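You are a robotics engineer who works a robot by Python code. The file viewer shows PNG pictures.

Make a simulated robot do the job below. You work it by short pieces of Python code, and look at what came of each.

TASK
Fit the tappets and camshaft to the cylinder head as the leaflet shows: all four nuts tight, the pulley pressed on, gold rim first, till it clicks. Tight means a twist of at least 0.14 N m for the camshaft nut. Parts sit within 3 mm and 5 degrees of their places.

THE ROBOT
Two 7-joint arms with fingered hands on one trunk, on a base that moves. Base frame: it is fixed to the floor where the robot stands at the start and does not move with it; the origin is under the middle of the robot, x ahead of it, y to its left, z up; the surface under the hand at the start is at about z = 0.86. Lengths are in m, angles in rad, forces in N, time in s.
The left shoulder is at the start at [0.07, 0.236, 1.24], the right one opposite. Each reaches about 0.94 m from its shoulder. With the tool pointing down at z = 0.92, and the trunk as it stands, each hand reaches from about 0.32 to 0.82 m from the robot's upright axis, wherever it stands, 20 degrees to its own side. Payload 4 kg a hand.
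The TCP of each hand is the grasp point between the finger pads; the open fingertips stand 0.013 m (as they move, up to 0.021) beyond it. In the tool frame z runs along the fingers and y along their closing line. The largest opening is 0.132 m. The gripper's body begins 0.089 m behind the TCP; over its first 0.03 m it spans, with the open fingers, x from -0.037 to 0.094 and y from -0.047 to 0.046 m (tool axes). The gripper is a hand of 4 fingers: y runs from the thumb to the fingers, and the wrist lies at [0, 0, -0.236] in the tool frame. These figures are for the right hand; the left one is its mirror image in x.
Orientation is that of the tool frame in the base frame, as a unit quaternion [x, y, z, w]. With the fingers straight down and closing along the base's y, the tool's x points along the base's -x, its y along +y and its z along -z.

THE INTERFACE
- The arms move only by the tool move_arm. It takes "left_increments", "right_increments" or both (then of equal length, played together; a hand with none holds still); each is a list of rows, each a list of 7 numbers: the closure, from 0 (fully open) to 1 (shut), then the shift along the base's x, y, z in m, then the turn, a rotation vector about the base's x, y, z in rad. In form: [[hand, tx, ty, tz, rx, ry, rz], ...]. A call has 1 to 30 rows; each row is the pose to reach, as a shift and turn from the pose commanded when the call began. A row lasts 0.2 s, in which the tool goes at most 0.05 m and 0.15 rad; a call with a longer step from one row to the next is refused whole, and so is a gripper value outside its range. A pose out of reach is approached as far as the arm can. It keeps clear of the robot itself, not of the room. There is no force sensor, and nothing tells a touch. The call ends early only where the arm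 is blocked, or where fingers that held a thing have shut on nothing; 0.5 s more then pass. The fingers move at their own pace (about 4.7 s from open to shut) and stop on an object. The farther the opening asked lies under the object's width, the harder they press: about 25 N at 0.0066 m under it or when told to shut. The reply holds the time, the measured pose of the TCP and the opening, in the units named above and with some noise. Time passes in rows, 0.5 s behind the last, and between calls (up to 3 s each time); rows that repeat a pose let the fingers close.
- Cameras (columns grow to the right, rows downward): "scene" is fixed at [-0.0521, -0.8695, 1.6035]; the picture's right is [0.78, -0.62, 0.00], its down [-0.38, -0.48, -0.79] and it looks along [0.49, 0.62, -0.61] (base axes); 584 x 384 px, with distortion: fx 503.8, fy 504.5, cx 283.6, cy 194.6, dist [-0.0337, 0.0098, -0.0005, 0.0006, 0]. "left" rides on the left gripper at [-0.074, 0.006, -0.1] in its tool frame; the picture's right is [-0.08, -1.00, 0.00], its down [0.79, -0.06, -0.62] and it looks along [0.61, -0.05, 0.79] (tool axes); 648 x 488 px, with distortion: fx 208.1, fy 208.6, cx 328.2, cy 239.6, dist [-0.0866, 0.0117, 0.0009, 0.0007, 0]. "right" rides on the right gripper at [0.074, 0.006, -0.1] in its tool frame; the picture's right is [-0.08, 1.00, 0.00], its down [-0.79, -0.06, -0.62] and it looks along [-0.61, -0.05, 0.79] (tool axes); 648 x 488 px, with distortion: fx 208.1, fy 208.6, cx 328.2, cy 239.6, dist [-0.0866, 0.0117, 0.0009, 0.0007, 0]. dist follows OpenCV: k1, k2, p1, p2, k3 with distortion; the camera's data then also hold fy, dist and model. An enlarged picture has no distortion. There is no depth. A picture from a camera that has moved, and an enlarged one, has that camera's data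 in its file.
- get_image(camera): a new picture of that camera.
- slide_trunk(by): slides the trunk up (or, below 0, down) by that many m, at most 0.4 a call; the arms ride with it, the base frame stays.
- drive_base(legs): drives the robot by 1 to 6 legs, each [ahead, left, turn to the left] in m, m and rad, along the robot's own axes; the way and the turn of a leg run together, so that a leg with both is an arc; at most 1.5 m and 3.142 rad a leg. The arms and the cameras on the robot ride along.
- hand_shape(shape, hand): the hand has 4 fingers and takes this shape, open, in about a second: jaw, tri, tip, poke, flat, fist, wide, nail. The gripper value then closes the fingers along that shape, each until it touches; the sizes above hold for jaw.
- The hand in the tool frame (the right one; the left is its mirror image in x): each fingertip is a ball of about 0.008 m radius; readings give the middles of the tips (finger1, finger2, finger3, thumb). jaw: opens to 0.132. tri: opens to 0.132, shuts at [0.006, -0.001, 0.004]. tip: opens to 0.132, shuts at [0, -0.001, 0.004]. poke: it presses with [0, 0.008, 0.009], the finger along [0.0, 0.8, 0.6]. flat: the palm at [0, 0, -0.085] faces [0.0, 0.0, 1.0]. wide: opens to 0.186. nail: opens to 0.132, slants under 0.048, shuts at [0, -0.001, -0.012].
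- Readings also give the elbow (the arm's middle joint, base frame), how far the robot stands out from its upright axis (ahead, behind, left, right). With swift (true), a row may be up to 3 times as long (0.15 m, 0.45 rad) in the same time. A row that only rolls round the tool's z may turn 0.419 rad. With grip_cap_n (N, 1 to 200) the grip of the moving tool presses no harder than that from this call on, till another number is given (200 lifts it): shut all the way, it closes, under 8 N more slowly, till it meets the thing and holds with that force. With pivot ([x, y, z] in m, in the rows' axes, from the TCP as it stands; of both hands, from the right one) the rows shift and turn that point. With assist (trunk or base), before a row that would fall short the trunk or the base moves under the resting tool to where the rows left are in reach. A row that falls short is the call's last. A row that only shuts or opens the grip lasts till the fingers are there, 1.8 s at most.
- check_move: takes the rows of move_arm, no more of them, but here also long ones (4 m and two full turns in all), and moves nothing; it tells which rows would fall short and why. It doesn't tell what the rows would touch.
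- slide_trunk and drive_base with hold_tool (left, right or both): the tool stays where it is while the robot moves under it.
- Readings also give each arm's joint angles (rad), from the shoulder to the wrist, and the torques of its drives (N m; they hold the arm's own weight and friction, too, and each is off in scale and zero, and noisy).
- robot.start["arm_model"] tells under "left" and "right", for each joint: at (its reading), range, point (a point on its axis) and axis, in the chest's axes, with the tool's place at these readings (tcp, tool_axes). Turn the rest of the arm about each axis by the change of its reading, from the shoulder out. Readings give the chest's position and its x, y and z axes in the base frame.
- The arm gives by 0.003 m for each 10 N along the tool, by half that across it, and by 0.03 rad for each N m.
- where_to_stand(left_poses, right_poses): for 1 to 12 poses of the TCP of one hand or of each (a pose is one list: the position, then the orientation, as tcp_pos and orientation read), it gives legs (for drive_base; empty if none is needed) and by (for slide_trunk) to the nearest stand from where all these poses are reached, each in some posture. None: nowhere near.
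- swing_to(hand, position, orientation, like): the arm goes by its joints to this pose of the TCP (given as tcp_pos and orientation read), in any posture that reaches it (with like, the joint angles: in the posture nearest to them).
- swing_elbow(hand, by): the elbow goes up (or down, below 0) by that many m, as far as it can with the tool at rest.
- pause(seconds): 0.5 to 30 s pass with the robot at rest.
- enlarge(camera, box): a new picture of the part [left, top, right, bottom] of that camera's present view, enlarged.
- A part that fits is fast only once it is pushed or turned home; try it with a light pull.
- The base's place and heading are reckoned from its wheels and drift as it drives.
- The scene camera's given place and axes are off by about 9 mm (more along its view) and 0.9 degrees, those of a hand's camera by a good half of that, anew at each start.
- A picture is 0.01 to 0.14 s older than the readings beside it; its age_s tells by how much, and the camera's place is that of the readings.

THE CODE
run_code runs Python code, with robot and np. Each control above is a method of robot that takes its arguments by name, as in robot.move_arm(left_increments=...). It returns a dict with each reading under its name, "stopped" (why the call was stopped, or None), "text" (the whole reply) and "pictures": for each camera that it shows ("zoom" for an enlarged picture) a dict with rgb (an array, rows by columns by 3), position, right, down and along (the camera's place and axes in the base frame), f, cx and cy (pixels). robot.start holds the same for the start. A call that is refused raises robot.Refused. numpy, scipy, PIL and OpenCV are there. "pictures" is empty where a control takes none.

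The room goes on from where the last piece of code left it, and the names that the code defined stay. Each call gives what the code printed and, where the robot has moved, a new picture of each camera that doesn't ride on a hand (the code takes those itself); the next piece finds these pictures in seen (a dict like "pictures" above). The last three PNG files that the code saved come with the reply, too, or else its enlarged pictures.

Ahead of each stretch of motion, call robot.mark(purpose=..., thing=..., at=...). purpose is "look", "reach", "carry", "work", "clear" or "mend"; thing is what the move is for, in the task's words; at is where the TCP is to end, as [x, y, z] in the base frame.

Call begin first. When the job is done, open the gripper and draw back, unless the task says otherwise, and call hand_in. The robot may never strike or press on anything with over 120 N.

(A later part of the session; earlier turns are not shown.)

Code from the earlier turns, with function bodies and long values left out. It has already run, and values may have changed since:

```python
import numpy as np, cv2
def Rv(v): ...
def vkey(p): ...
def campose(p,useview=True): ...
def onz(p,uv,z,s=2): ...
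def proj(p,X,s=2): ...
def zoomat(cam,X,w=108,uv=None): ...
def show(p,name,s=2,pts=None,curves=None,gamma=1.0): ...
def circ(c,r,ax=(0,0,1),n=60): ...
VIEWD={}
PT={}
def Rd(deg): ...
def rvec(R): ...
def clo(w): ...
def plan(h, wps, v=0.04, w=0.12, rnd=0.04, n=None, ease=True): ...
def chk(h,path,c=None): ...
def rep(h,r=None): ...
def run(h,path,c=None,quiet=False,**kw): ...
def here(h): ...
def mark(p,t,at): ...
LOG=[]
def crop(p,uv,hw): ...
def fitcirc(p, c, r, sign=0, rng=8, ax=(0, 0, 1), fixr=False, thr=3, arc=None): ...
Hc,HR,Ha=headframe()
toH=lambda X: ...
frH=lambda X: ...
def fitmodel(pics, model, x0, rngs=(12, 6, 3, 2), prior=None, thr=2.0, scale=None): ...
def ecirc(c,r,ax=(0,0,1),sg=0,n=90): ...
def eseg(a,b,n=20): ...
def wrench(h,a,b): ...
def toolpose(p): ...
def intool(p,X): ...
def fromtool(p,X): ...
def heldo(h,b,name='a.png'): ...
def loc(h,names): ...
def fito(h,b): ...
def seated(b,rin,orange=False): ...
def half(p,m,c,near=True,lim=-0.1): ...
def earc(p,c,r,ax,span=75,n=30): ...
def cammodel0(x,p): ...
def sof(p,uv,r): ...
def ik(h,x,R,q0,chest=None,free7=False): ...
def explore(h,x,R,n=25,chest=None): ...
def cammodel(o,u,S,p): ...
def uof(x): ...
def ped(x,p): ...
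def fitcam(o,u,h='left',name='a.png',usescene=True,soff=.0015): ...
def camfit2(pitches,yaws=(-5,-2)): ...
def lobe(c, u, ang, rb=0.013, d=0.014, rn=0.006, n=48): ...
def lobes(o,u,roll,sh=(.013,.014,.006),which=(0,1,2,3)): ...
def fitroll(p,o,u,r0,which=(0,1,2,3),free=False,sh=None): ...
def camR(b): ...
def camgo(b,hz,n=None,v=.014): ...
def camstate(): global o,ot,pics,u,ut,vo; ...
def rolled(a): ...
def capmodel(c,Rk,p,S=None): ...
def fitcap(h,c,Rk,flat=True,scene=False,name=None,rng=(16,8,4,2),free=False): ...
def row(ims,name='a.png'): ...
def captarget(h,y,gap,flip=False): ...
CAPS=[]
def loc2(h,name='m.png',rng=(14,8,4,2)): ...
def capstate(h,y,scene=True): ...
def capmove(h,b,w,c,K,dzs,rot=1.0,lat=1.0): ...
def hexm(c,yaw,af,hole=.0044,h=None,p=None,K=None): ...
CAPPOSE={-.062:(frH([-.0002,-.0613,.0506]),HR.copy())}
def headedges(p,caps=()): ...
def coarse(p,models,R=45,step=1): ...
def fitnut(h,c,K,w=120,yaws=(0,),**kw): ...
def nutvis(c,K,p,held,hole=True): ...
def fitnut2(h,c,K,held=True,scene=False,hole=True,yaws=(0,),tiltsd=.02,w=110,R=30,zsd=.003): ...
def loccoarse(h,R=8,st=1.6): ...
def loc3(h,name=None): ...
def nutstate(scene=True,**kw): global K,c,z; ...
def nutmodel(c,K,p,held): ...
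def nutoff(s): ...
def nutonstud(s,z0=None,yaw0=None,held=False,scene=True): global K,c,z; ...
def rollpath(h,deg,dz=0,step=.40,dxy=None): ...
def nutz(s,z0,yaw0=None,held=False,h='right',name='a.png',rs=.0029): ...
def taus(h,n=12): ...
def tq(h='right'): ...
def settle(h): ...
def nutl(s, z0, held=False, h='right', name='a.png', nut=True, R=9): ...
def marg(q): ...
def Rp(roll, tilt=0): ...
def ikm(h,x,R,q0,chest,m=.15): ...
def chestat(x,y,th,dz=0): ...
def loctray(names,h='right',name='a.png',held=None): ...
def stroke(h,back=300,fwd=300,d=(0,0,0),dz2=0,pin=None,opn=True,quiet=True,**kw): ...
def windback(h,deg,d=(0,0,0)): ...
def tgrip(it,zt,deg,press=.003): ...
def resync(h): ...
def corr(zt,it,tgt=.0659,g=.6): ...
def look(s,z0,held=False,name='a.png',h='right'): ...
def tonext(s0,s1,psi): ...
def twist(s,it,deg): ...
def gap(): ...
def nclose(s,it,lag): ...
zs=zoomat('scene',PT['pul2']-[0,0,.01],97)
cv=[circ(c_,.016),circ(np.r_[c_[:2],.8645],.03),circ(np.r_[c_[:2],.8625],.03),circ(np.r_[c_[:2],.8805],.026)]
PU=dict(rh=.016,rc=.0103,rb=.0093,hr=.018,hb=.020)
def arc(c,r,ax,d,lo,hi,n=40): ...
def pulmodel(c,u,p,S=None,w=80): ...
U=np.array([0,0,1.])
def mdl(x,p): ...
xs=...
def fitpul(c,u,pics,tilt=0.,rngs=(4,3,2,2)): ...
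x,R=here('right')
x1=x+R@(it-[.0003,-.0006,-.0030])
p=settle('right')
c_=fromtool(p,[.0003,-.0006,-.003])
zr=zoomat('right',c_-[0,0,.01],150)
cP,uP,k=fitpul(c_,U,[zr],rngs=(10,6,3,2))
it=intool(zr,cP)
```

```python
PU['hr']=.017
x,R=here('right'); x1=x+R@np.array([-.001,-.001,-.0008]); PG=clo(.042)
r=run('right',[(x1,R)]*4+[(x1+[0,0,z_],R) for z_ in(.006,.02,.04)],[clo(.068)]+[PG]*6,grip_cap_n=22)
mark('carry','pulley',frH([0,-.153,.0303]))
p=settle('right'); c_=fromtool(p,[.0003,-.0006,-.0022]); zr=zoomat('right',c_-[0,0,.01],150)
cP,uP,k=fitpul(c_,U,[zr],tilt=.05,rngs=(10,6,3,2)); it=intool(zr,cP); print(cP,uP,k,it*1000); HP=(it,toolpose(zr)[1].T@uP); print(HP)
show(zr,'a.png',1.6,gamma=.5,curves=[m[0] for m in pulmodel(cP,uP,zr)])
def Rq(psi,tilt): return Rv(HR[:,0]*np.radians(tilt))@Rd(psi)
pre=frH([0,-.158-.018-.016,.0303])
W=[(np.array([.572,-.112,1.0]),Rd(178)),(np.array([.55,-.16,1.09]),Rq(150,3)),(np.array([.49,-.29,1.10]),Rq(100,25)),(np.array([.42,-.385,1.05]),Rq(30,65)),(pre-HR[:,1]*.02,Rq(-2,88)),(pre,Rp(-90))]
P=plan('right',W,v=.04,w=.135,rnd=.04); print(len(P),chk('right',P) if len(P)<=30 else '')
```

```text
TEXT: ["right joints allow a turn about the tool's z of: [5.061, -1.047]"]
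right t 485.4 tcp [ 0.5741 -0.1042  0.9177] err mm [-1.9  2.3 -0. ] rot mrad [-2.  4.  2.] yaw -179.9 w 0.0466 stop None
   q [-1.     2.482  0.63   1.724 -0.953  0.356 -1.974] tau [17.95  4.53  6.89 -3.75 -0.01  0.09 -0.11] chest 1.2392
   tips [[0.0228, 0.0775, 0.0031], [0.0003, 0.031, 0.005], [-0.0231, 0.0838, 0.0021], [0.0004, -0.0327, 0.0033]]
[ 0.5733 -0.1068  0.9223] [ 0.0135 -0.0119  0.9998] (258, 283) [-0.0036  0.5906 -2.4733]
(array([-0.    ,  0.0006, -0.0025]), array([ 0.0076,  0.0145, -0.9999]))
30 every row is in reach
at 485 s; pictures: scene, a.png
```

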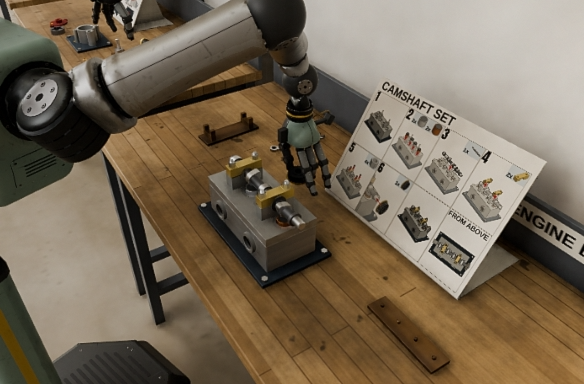

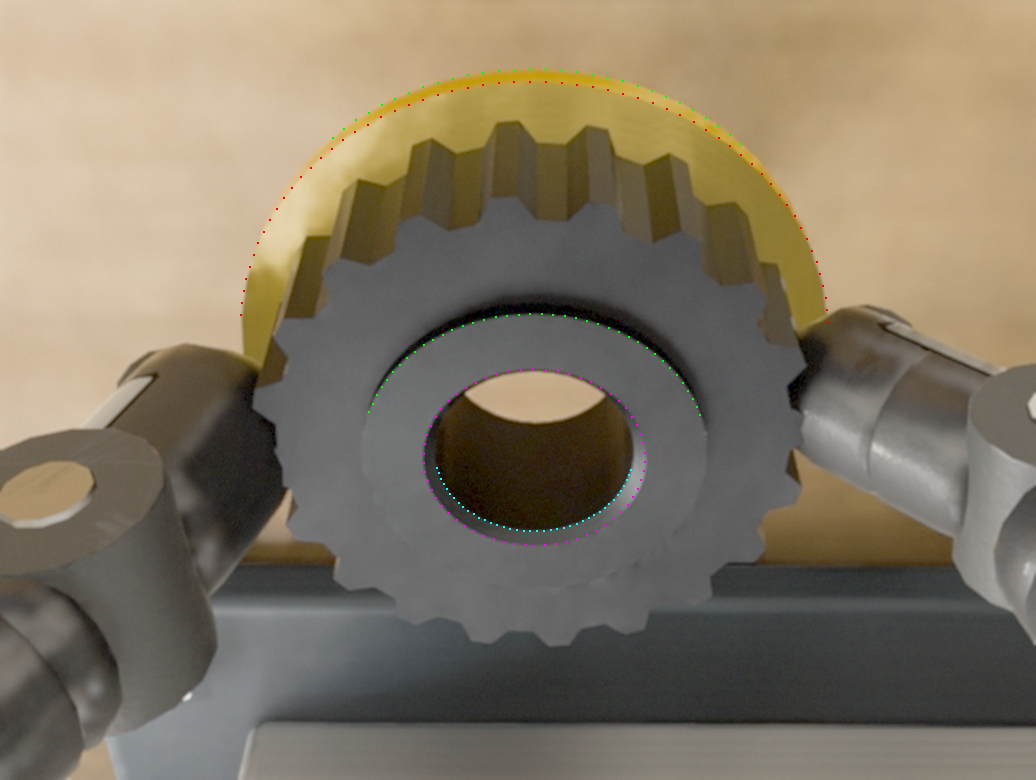

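```python
pre=frH([0,-.158-.0175-.025,.0303])+[.001,-.003,0]
W[-2]=(pre-HR[:,1]*.015,Rq(-2,88)); W[-1]=(pre,Rp(-90))
P=plan('right',W,v=.04,w=.137,rnd=.04); t=chk('right',P); print(len(P),t)
KP=np.array([[.094,a,b] for a in(-.02,.03) for b in(-.089,-.13)]+[[a,.11,-.005] for a in(-.032,.032)]+[[a,.08,.013] for a in(-.032,.032)]+[[0,-.075,-.04],[-.06,0,-.13]]+[[.03*np.cos(a),.03*np.sin(a),.018] for a in np.arange(8)*np.pi/4])
dl=[];dh=[]
for x,R in P:
    X=x+KP@R.T; xl=.633+(X[:,1]+.141)*.062+(np.minimum(X[:,2],1.125)-.862)*.483
    dl.append(np.linalg.norm(np.c_[np.maximum(xl-X[:,0],0)*.9,np.maximum(X[:,1]+.141,0),np.maximum(X[:,2]-1.125,0)],axis=1).min())
    Hh=(X-Hc)@HR; f=lambda lo,hi:np.linalg.norm(np.maximum(np.maximum(np.array(lo)-Hh,Hh-hi),0),axis=1).min()
    dh.append(min(f([-.06,-.125,-.1],[.06,.125,0]),f([-.038,-.11,0],[.038,.11,.068]),f([-.013,-.158,.017],[.013,.15,.043])))
print(np.round(np.array(dl)*1000),np.round(np.array(dh)*1000))
assert t.startswith('every') and min(dl)>.02 and min(dh)>.02
r=run('right',P); p=settle('right'); show(p,'a.png',2,gamma=.7,curves=[np.concatenate([m[0] for m in headedges(p,CAPS)])])
zs=zoomat('scene',frH([0,-.17,.03]),110); show(zs,'b.png',2,gamma=.7)
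```

```text
30 every row is in reach
[ 38.  54.  73.  89.  97. 108. 118. 128. 137. 148. 161. 163. 166. 169. 173. 174. 175. 176. 179. 182. 187. 193. 199. 203. 206. 209. 211. 211. 206. 202.] [64. 63. 64. 61. 52. 47. 46. 46. 47. 47. 44. 47. 50. 50. 49. 50. 53. 55. 48. 45. 45. 46. 48. 48. 48. 46. 44. 40. 38. 29.]
TEXT: ["right joints allow a turn about the tool's z of: [3.142, -2.967]"]
right t 492.3 tcp [ 0.3975 -0.3686  0.9919] err mm [-2.1  0.8 -0.3] rot mrad [-1.  0. -1.] yaw -2.4 w 0.0463 stop None
   q [-0.386  1.644 -0.459  1.155 -0.862  1.941 -0.068] tau [ 5.79 21.59  5.54 -2.37 -0.11  1.51 -0.07] chest 1.2387
   tips [[0.0228, 0.0775, 0.0031], [0.0003, 0.03, 0.0052], [-0.0231, 0.0838, 0.0021], [0.0004, -0.0327, 0.0033]]
at 492 s; pictures: scene, a.png, b.png
```

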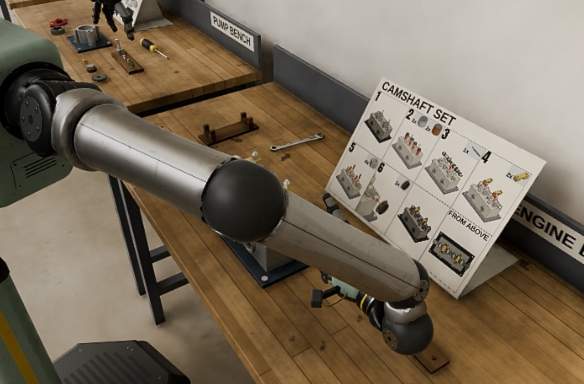

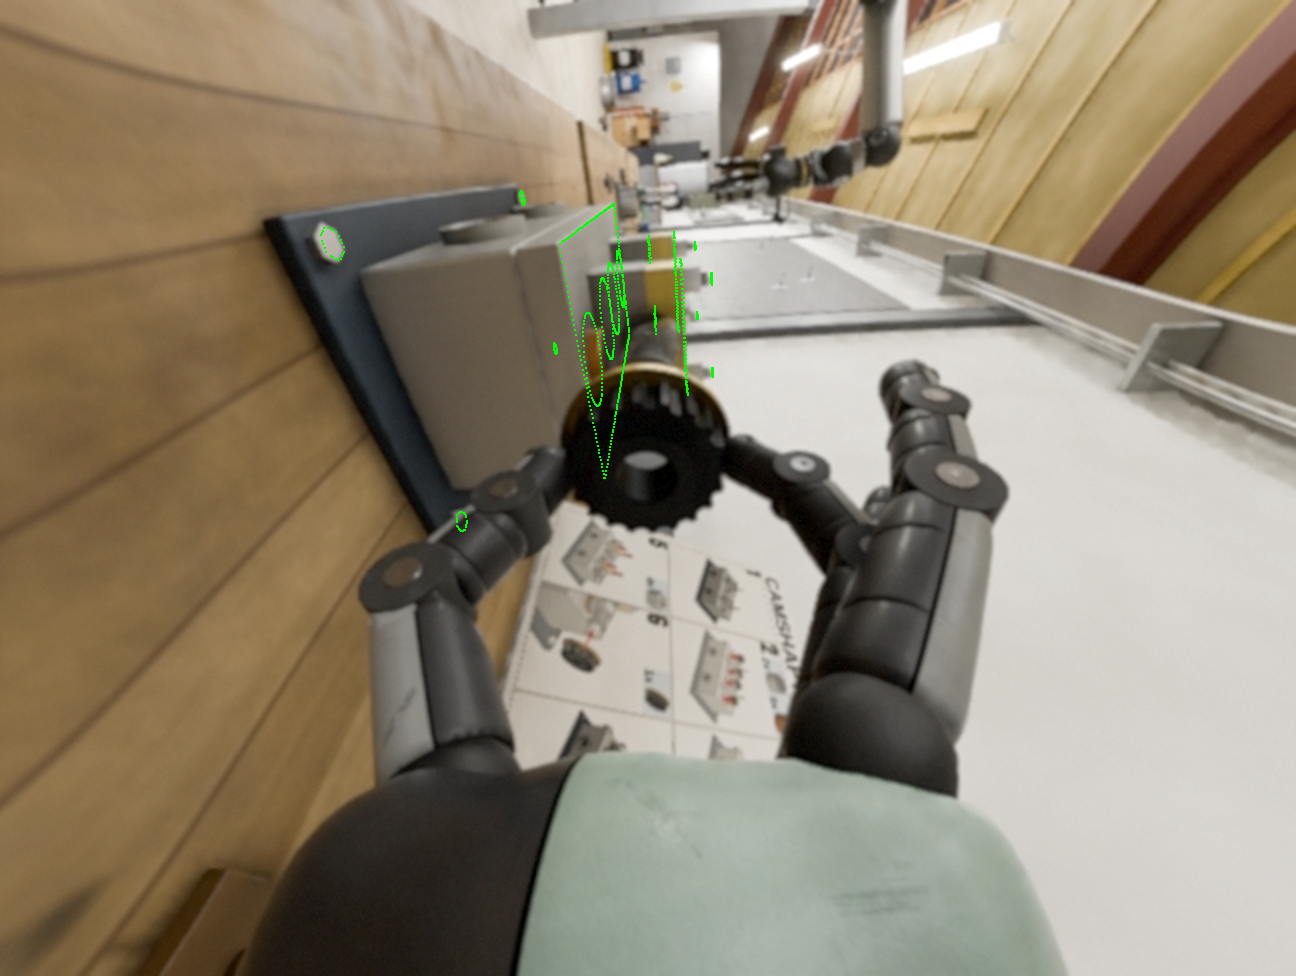

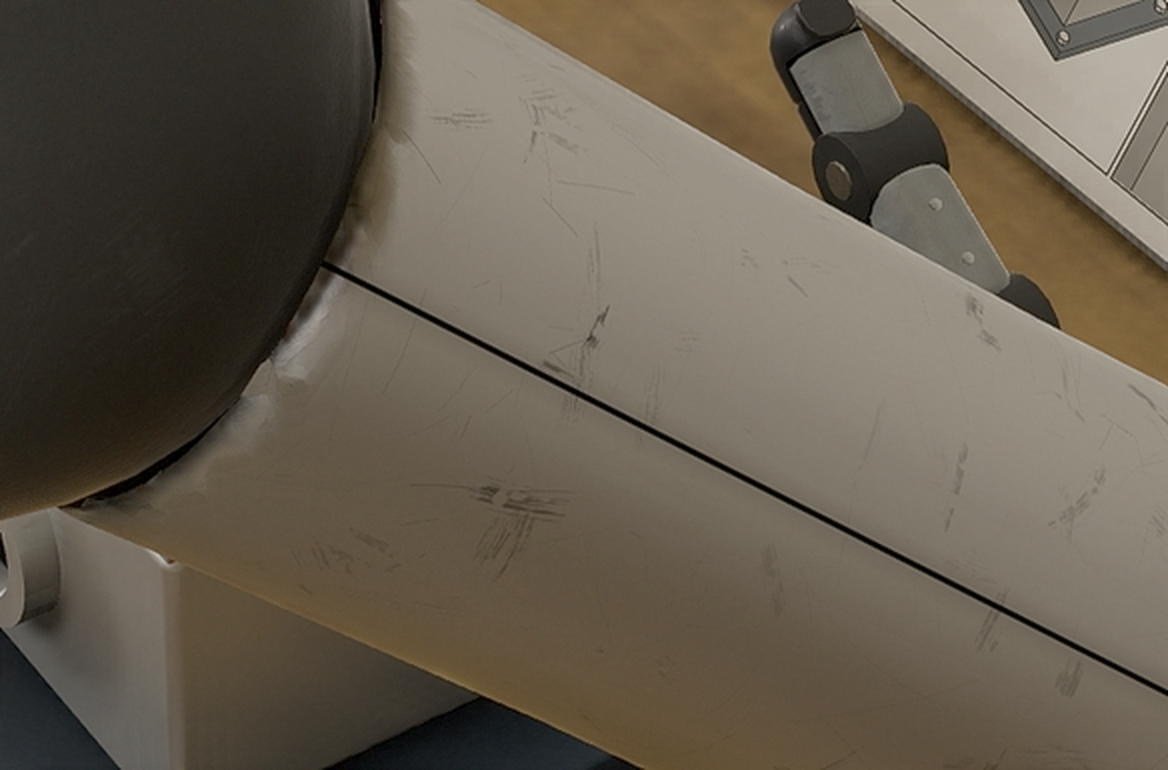

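```python
print({k:(toH(v)*1000).round(1).tolist() for k,v in PT.items() if np.abs(toH(v)[:2]).max()<.17 and abs(toH(v)[0])<.11})
print({y:((toH(c_)*1000).round(2),np.degrees(rvec(HR.T@k_)).round(2)) for y,(c_,k_) in CAPPOSE.items()})
z1=zoomat('right',frH([-.03,-.08,.025]),108); z2=zoomat('right',frH([-.066,-.135,-.08]),108); z3=zoomat('right',frH([.066,-.135,-.08]),108)
E=np.concatenate([m[0] for m in headedges(z1,CAPS)])
show(z1,'a.png',2,gamma=.7,curves=[E]); row([show(z2,None,1,gamma=.6,curves=[E]),show(z3,None,1,gamma=.6,curves=[E])],'b.png')
```

```text
{'boFR': [73.0, -138.0, -85.1], 'boNL': [-73.0, 138.0, -85.0], 'boNR': [-73.0, -138.0, -85.1], 'cFL': [59.7, 124.9, 0.0], 'cFR': [59.8, -124.9, -0.0], 'cNL': [-59.6, 124.9, -0.1], 'cNR': [-59.7, -125.0, -0.0], 'sFL': [28.0, 62.0, 67.2], 'sFR': [28.0, -62.0, 67.2], 'sNL': [-28.0, 62.0, 67.2], 'sNR': [-28.0, -62.0, 67.2], 'boFL': [73.0, 138.0, -85.1], 'b1': [-0.0, 98.0, 0.7], 'b2': [-0.0, 26.0, 0.7], 'b3': [-0.0, -26.0, 0.7], 'b4': [0.0, -98.0, 0.7]}
{-0.062: (array([ -0.2, -61.3,  50.6]), array([0., 0., 0.])), 0.062: (array([-0.11, 62.1 , 50.3 ]), array([-0.14,  0.62,  0.3 ]))}
at 492 s; pictures: a.png, b.png
```

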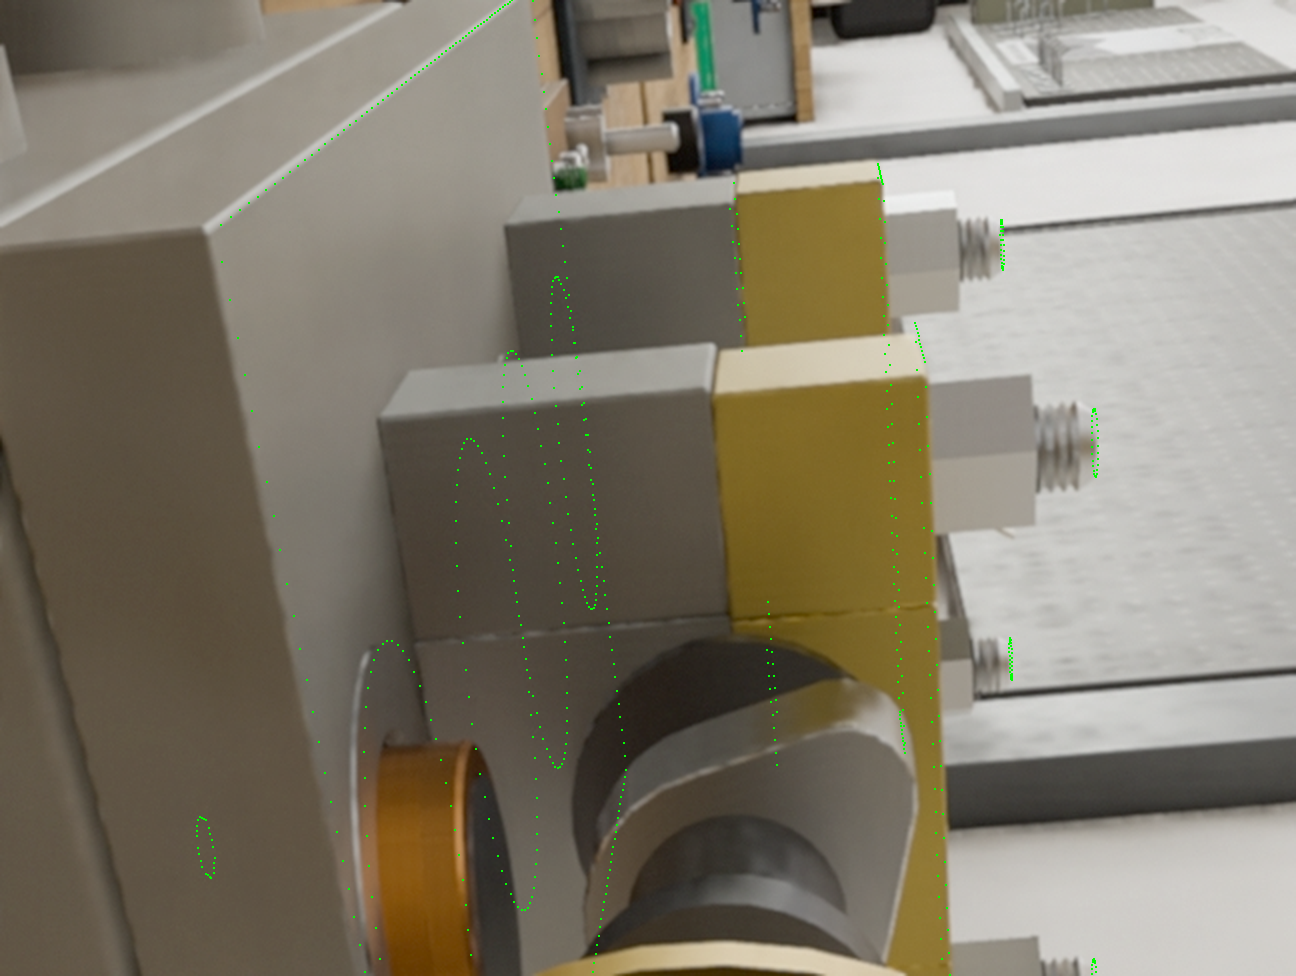

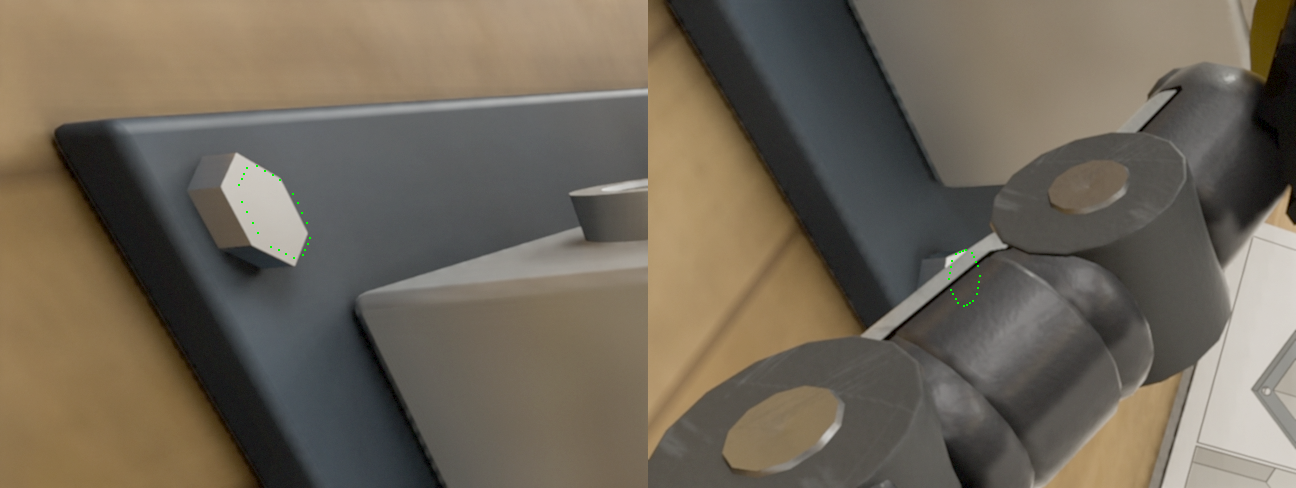

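```python
def sideedges(xmax=-.005):
    S=lambda a,b,n=20:eseg(frH(np.array(a)*.001),frH(np.array(b)*.001),n)
    m=[S([-58,-124.8,-.2],[xmax*1000-12,-124.8,-.2],40),S([-59.8,-124.8,-2],[-59.8,-124.8,-15],25),S([-55,125,0],[-25,125,0],15)]
    m+=[S([-37.9,y,2],[-37.9,y,28],25) for y in(-72.9,-51.1)]+[S([-37.9,y,32],[-37.9,y,49],20) for y in(-72.9,-51.1,51.1,72.9)]
    m+=[S([-36,-73,z_],[-18,-73,z_],20) for z_ in(0,30.2,50.5)]+[S([-36,51,50.4],[-20,51,50.4],15)]
    for s in('sNR','sNL'):
        P_=PT[s]; m.append(eseg(P_-HR[:,0]*.002,P_+HR[:,0]*.002,10))
    m+=[eseg(.8*BV[i]+.2*BV[(i+1)%6],.2*BV[i]+.8*BV[(i+1)%6],12) for i in range(6)]
    return m
def locside(name='a.png',rngs=(10,6,3,2),e0=None):
    full=settle('right'); k=vkey(full); VIEWD[k]=np.array(ESIDE if e0 is None else e0)
    pics=[zoomat('right',frH([-.045,-.08,.025]),120),zoomat('right',PT['boNR'],108)]; VIEWD.pop(k); t,_=campose(full)
    E=sideedges(); C=np.concatenate([m[0] for m in E]); T=np.concatenate([m[1] for m in E])
    e,kk=fitmodel(pics,lambda e,p:[((C-t-e[:3])@Rv(e[3:])+t,T,0)],ESIDE if e0 is None else e0,rngs=rngs,prior=lambda e:np.r_[e[:3]/.004,e[3:]/.004],thr=1.0)
    VIEWD[k]=e; print('view',(e*1000).round(1),kk)
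    c_=fromtool(full,HP[0]); u_=toolpose(full)[1]@HP[1]; zr=zoomat('right',c_-u_*.01,150)
    cP,uP,k=fitpul(c_,u_,[zr],tilt=.05,rngs=(8,5,3,2))
    g=toH(cP-uP*.02); print('gold face H',(g*1000).round(2),'hub',(toH(cP)*1000).round(2),'axis tilt deg (x,z)',np.degrees((-uP@HR)[[0,2]]).round(2),k,'in tool',(intool(zr,cP)*1000).round(1))
    if name:
        a=show(pics[0],None,1,gamma=.7,curves=[C]); b=show(zr,None,1,gamma=.5,curves=[m[0] for m in pulmodel(cP,uP,zr)]); c3=show(crop(pics[1],proj(pics[1],PT['boNR'],1),90),None,1,gamma=.7,curves=[C]); row([a,b,c3],name)
    return g,cP,uP,zr
print([(toH(onz(z2,uv,PT['boNR'][2],1))*1000).round(1) for uv in[(238,153),(281,178),(308,234),(296,265),(252,243),(222,186)]])
```

```text
[array([ -80.4, -139.4,  -85.1]), array([ -77. , -133.3,  -85.1]), array([ -69.8, -133.6,  -85.1]), array([ -66.4, -139.4,  -85.1]), array([ -70.1, -145.7,  -85.1]), array([ -77. , -145.6,  -85.1])]
at 492 s; pictures: none, as the robot has not moved
```

```python
BV=[PT['boNR']+HR@np.array([np.cos(a),np.sin(a),0])*.007 for a in np.arange(6)*np.pi/3]
ESIDE=np.array([-.0005,.003,.001,0,0,0])
g,cP,uP,zr=locside(); ESIDE=VIEWD[vkey(zr)].copy()
z1=zoomat('right',frH([-.02,-.09,.025]),108)
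cv=[circ(frH([0,-.136,.0303]),.013,HR[:,1],120),circ(frH([0,-.130,.0303]),.013,HR[:,1],120),circ(frH([0,-.105,.0303]),.009,HR[:,1],100),circ(frH([0,-.077,.0303]),.017,HR[:,1],120)]
show(z1,'b.png',2,gamma=.6,curves=cv+[np.concatenate([m[0] for m in sideedges()])])
```

```text
view [-0.5  2.1  0.4 -2.2 -3.2 -4. ] (257, 339)
gold face H [  -1.01 -184.51   31.13] hub [  -1.09 -204.5    31.67] axis tilt deg (x,z) [ 0.25 -1.53] (191, 243) in tool [-0.1  0.5 -2.7]
at 492 s; pictures: a.png, b.png
```

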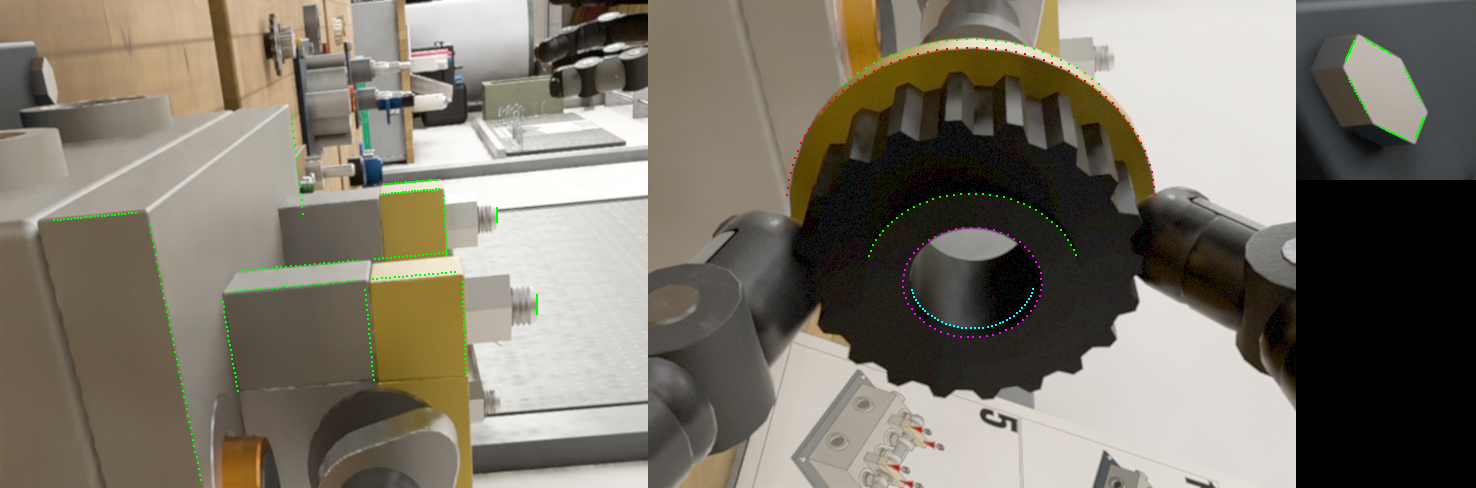

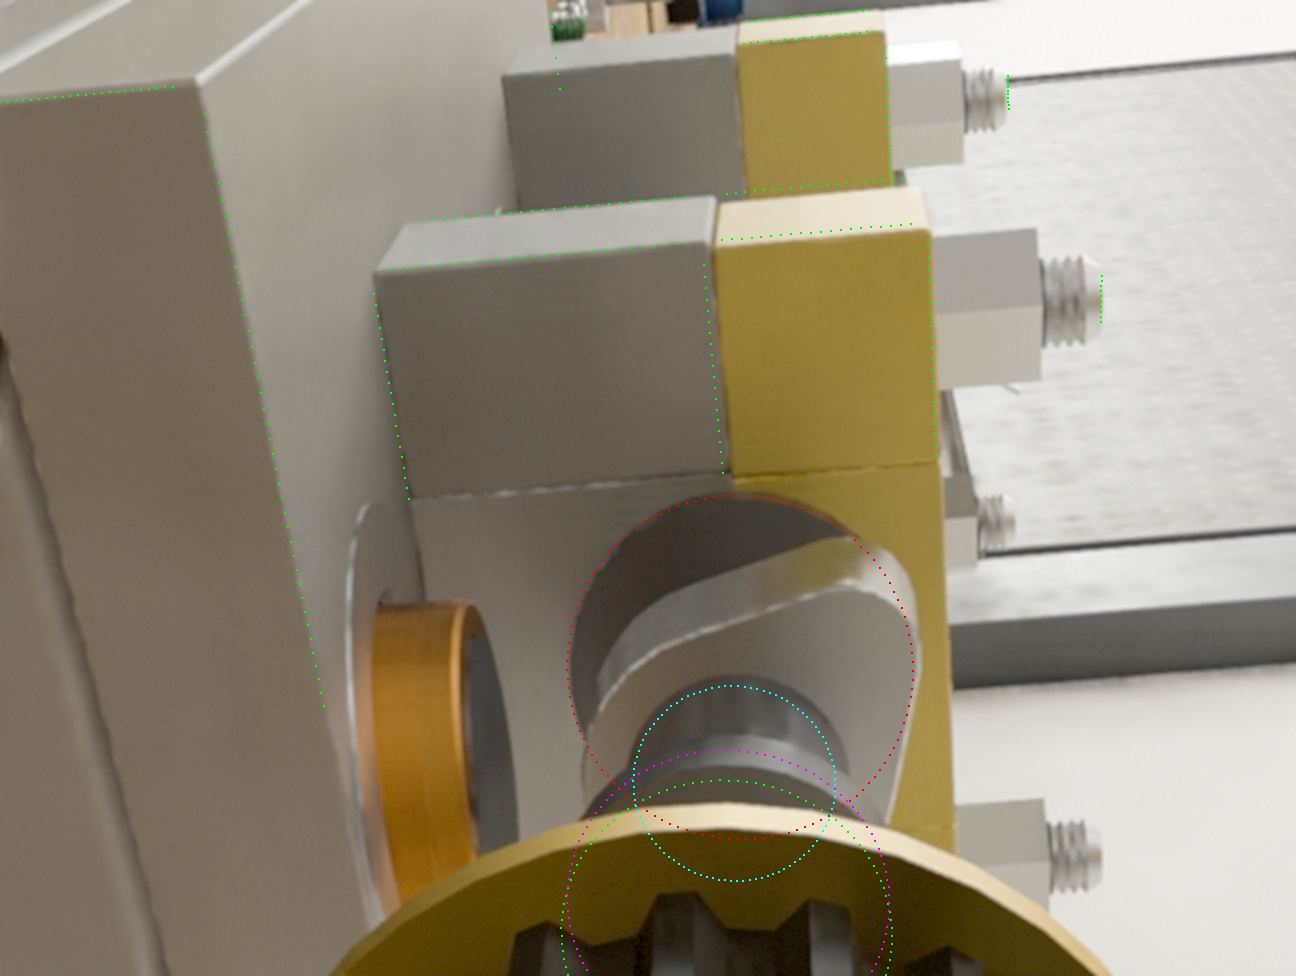

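```python
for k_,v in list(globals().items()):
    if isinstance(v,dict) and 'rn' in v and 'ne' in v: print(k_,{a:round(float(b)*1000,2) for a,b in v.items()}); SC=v
uy=HR[:,1]; dcam=-HR[:,0]
def mdl(x,p):
    o=lambda y:frH([x[0],y+x[2],x[1]])
    return [arc(o(SC['c2']),SC['rc'],uy,dcam,-45,45),arc(o(SC.get('c1',-.130)),SC['rc'],uy,dcam,-35,35),arc(o(-.105),SC['rs'],uy,dcam,-70,70)]
x,k=fitmodel([z1],mdl,[0,.0305,0],rngs=(5,3,2),thr=.7,prior=lambda x:np.r_[x[0]/.0002,x[2]/.0005]); print(x*1000,k)
show(z1,'b.png',2,gamma=.6,curves=[m[0] for m in mdl(x,z1)])
```

```text
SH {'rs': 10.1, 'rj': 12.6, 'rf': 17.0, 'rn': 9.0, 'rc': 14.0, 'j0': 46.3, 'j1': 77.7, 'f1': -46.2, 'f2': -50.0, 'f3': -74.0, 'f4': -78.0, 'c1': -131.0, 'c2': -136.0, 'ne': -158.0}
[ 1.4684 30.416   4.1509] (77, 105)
at 492 s; pictures: b.png
```

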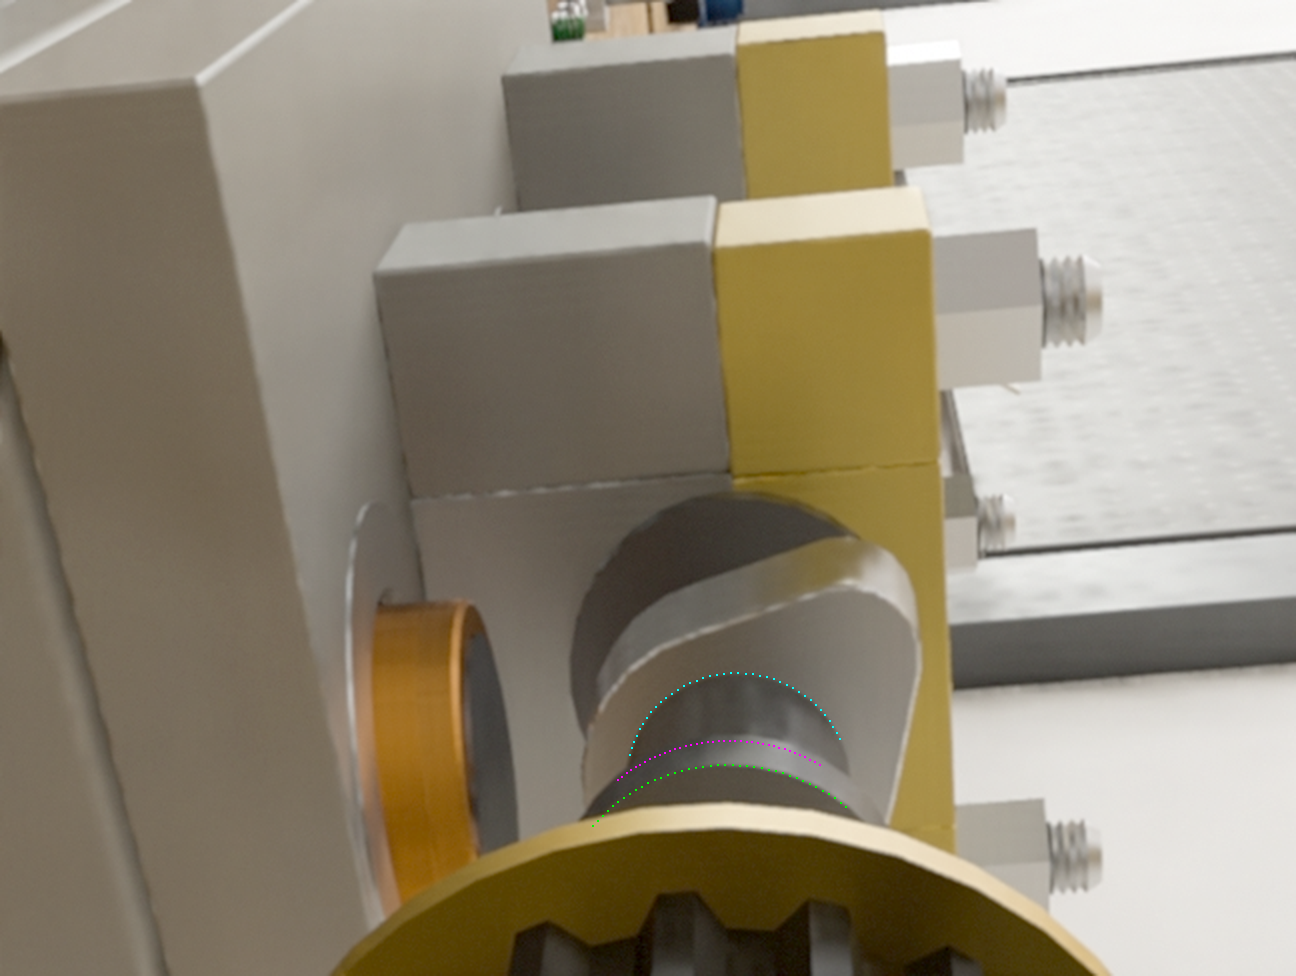

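```python
def pulgo(g,uP,tgt,gain=1.,rot=1.,v=.008,n=None,quiet=False):
    x,R=here('right'); Q=Rv(np.cross(-uP,HR[:,1])*rot); lev=R@(HP[0]-HP[1]*.02)
    d=np.array(tgt)-g; d[[0,2]]*=gain; x1=x+HR@d+lev-Q@lev
    return run('right',plan('right',[(x1,Q@R)],v=v,n=n),quiet=quiet)
HP=(intool(zr,cP),toolpose(zr)[1].T@uP)
r=pulgo(g,uP,[0,-.1612,.0305],rot=.85); LF=LOG[-1]
g,cP,uP,zr=locside()
```

```text
TEXT: ["right joints allow a turn about the tool's z of: [3.316, -2.793]"]
right t 493.6 tcp [ 0.4    -0.344   0.9909] err mm [-2.6  2.2 -0.3] rot mrad [ 7.  1. -4.] yaw 177.6 w 0.0465 stop None
   q [-0.347  1.62  -0.442  1.211 -0.965  1.899 -0.133] tau [ 5.44 21.29  6.28 -1.96 -0.04  1.62 -0.03] chest 1.2387
   tips [[0.0228, 0.0775, 0.0031], [0.0003, 0.03, 0.0052], [-0.0231, 0.0838, 0.0021], [0.0004, -0.0327, 0.0033]]
view [-1.7  2.1  2.7 -7.7 -3.3 -5. ] (239, 347)
gold face H [   0.22 -160.2    31.2 ] hub [   0.04 -180.19   31.07] axis tilt deg (x,z) [0.49 0.37] (186, 237) in tool [-0.1  0.3 -2.7]
at 494 s; pictures: scene, a.png
```

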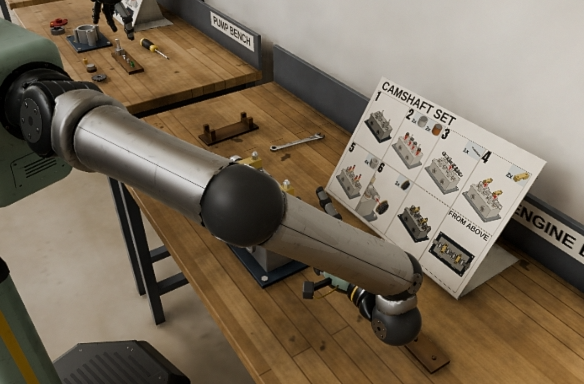

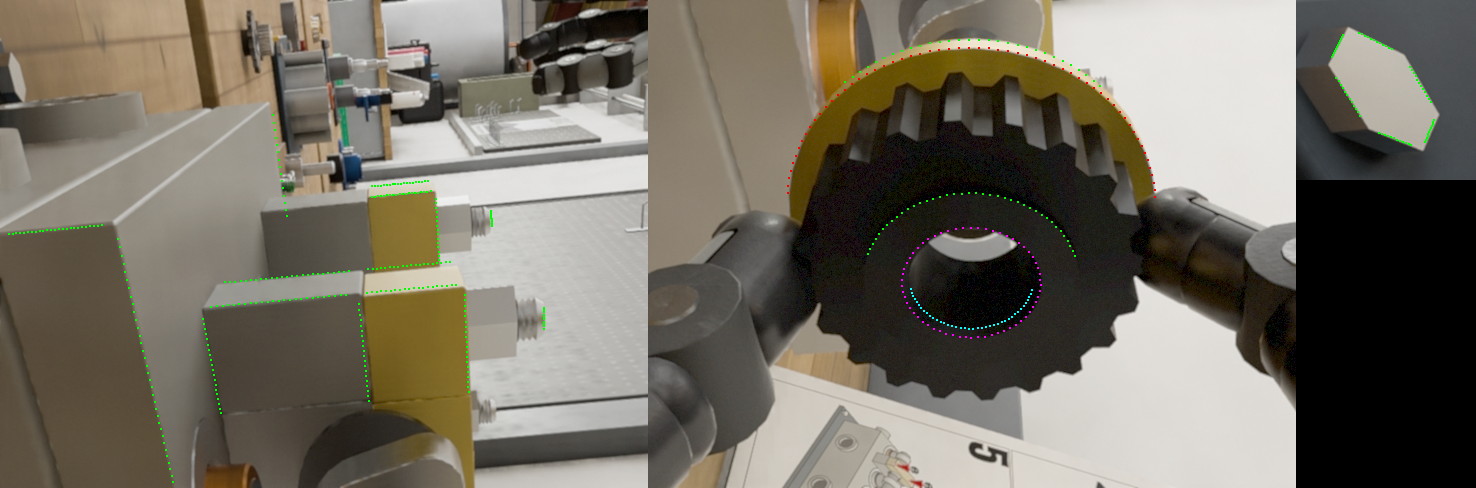

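```python
zb=zoomat('right',cP-uP*.012,108); u_=-uP
def m1(x,p): return [arc(frH([x[0],-.158,x[1]]),.008,uy,HR[:,0],-28,28)]
xa,k=fitmodel([zb],m1,[0,.0305],rngs=(6,4,2),thr=1); print('nose',xa*1000,k)
def m2(x,p): return [arc(frH([x[0],g[1]-.001,x[1]]),.0093,uy,HR[:,0],-42,42)]
xb,k=fitmodel([zb],m2,[g[0],g[2]],rngs=(6,4,2),thr=1); print('bore',xb*1000,k)
show(crop(zb,proj(zb,frH([.008,-.159,.0305]),1),110),'a.png',4,gamma=.7,curves=[m1(xa,zb)[0][0],m2(xb,zb)[0][0]])
```

```text
nose [-0.8291 30.6859] (40, 40)
bore [ 0.1832 31.3919] (40, 40)
at 494 s; pictures: a.png
```

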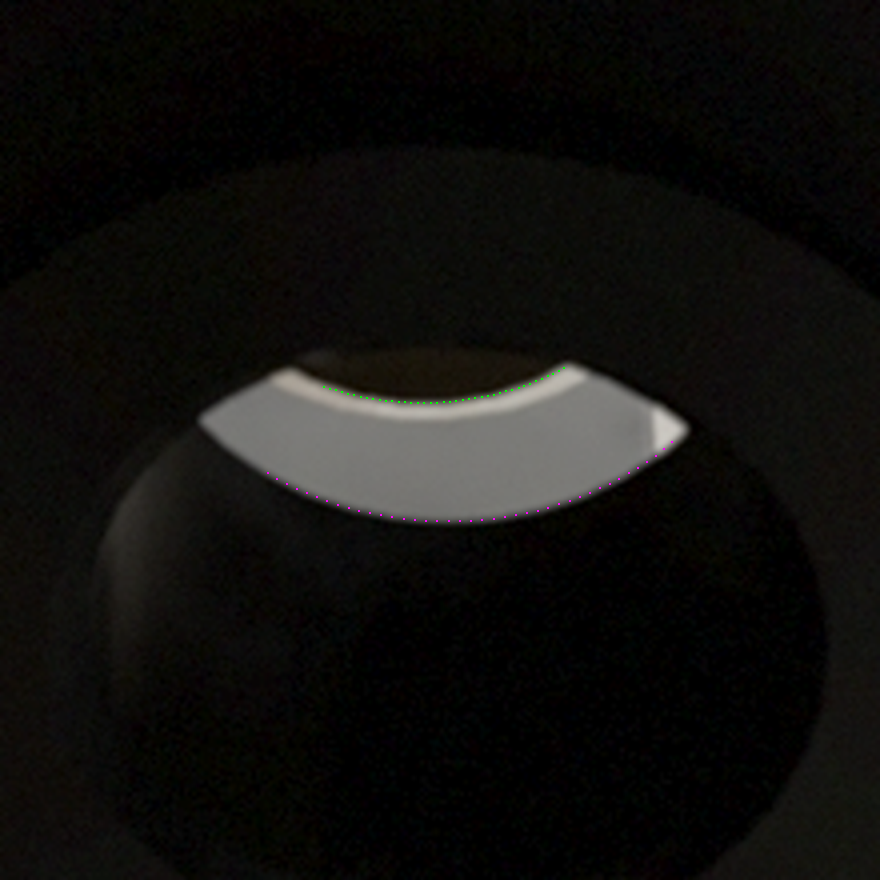

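```python
ESIDE=VIEWD[vkey(zr)].copy()*[1,1,.7,.7,1,1]
mark('work','pulley',frH([0,-.1535,.0305]))
x,R=here('right'); x1=x+HR@np.array([-.0006,0,-.0007])
r=run('right',[(x1+uy*d,R) for d in(.0005,.002,.004,.006,.008)]); print(wrench('right',LF,LOG[-1]))
g,cP,uP,zr=locside()
```

```text
TEXT: ["right joints allow a turn about the tool's z of: [3.316, -2.793]"]
right t 495.1 tcp [ 0.4009 -0.337   0.9915] err mm [-1.8  1.2  1. ] rot mrad [ 4.  2. -3.] yaw -179.4 w 0.0465 stop None
   q [-0.333  1.614 -0.436  1.23  -1.014  1.878 -0.168] tau [ 5.6  20.82  6.12 -1.59 -0.09  1.59  0.  ] chest 1.2387
   tips [[0.0228, 0.0775, 0.0031], [0.0003, 0.03, 0.0052], [-0.0231, 0.0838, 0.0021], [0.0004, -0.0327, 0.0033]]
[ 0.24 -1.12  0.51 -0.1  -0.02  0.08]
view [ 1.2  2.5  0.6 -0.7  2.4  2.3] (243, 352)
gold face H [   0.77 -152.17   30.41] hub [   0.73 -172.17   30.25] axis tilt deg (x,z) [0.1  0.47] (197, 246) in tool [-0.   0.3 -2.8]
at 495 s; pictures: scene, a.png
```

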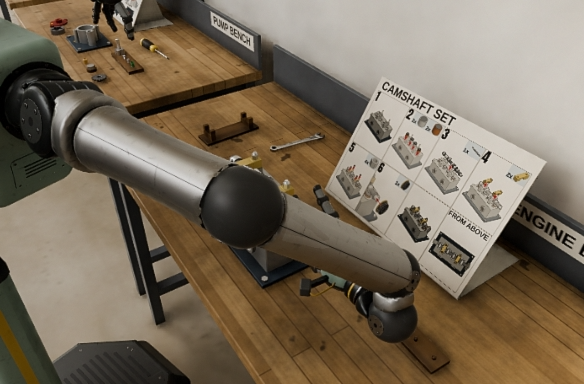

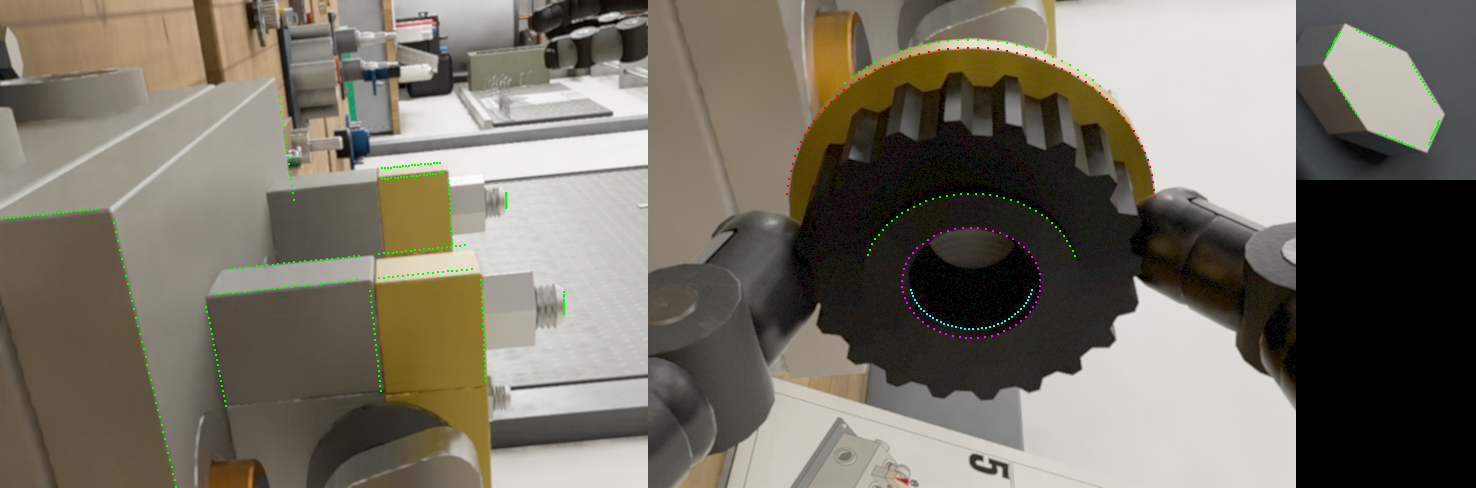

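```python
ESIDE=np.array([0,.0023,.001,-.002,0,0])
def push(dist,n,dx=0):
    x,R=here('right'); r=run('right',[(x+HR[:,0]*dx+uy*dist*k/n,R) for k in range(1,n+1)]); w=wrench('right',LF,LOG[-1]); print('force H',(w[:3]@HR).round(1),w[3:]); return r
r=push(.011,4,-.0003); g,cP,uP,zr=locside()
```

```text
TEXT: ["right joints allow a turn about the tool's z of: [3.491, -2.793]"]
right t 496.2 tcp [ 0.402  -0.3256  0.9896] err mm [-1.3  1.6 -0.9] rot mrad [ 4.  2. -3.] yaw -179.4 w 0.0464 stop None
   q [-0.314  1.606 -0.428  1.253 -1.089  1.848 -0.22 ] tau [ 5.25 20.42  6.02 -1.11 -0.13  1.37 -0.06] chest 1.2388
   tips [[0.0228, 0.0775, 0.0031], [0.0003, 0.03, 0.0052], [-0.0231, 0.0838, 0.0021], [0.0004, -0.0327, 0.0033]]
force H [ 1.2 -3.3  0.9] [0.04 0.01 0.34]
view [-0.6  2.6  1.8 -1.3  0.1  0. ] (210, 343)
gold face H [   0.27 -141.69   30.37] hub [   0.04 -161.69   30.07] axis tilt deg (x,z) [0.66 0.86] (208, 252) in tool [-0.   0.2 -2.8]
at 496 s; pictures: scene, a.png
```

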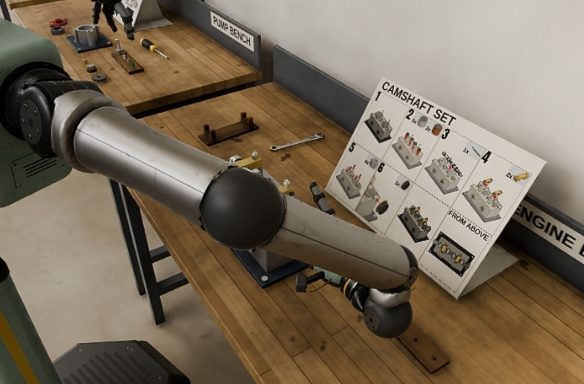

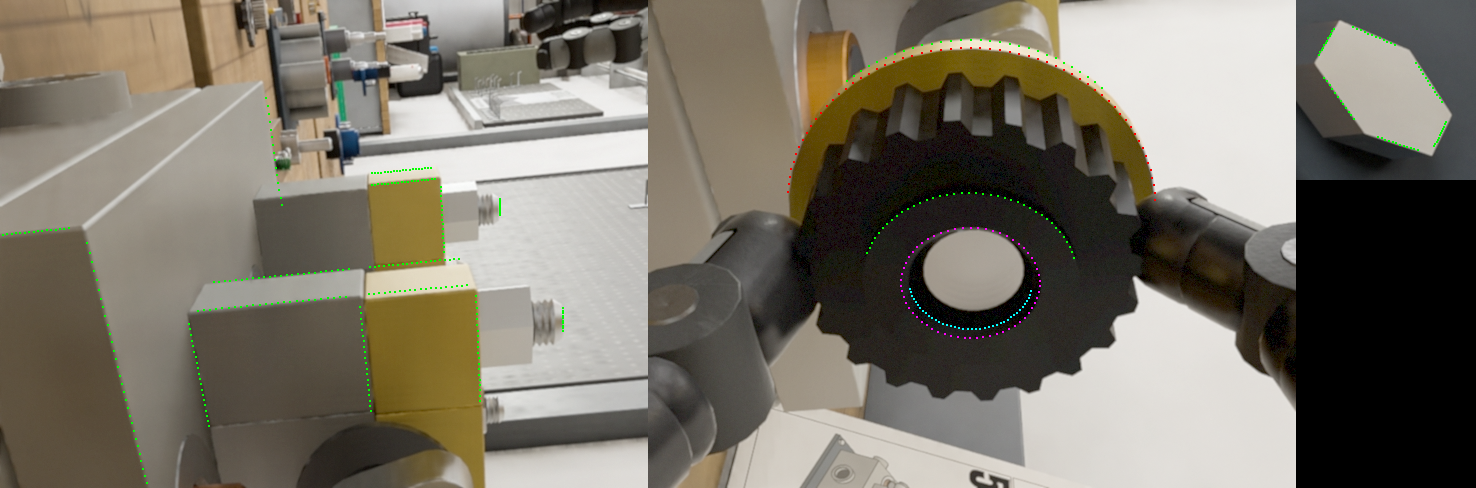

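```python
def noseout(cP,uP,name='b.png'):
    zb=zoomat('right',cP,108); ds=np.arange(-7,4.1,.25)*.001
    sc,i,duv=coarse(zb,[[ecirc(cP+uP*d,.008,uP,0,60)] for d in ds],0,1)
    x,k=fitmodel([zb],lambda x,p:[ecirc(cP+uP*x[0]+np.array([0,0,x[1]]),.008,uP,0,60)],[ds[i],0],rngs=(3,2),thr=1)
    print('nose stands out of the hub by',(x*1000).round(2),k); show(zb,name,1.5,gamma=.5,curves=[circ(cP+uP*x[0]+[0,0,x[1]],.008,uP),circ(cP,.0103,uP)]); return x[0]
noseout(cP,uP,'c.png')
r=push(.008,5); g,cP,uP,zr=locside(); noseout(cP,uP)
```

```text
nose stands out of the hub by [-4.06 -0.08] (20, 32)
TEXT: ["right joints allow a turn about the tool's z of: [3.491, -2.793]"]
right t 497.5 tcp [ 0.4023 -0.3205  0.9898] err mm [-1.7 -1.3 -0.7] rot mrad [ 2.  2. -3.] yaw -179.0 w 0.0464 stop None
   q [-0.3    1.6   -0.417  1.269 -1.148  1.827 -0.262] tau [ 6.28 20.05  6.41  0.76 -0.29  1.27 -0.06] chest 1.2392
   tips [[0.0228, 0.0775, 0.0031], [0.0003, 0.03, 0.0052], [-0.0231, 0.0838, 0.0021], [0.0004, -0.0327, 0.0033]]
force H [  2.7 -10.2  -0.7] [ 0.48 -0.04  0.69]
view [-2.4  4.5  0.  -1.4 -9.1 -8.9] (208, 287)
gold face H [  -0.41 -136.11   30.71] hub [  -0.85 -156.11   30.84] axis tilt deg (x,z) [ 1.27 -0.39] (194, 254) in tool [-0.2  0.5 -3.4]
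nose stands out of the hub by [ 1.11 -0.08] (19, 35)
at 498 s; pictures: scene, c.png, a.png, b.png
```

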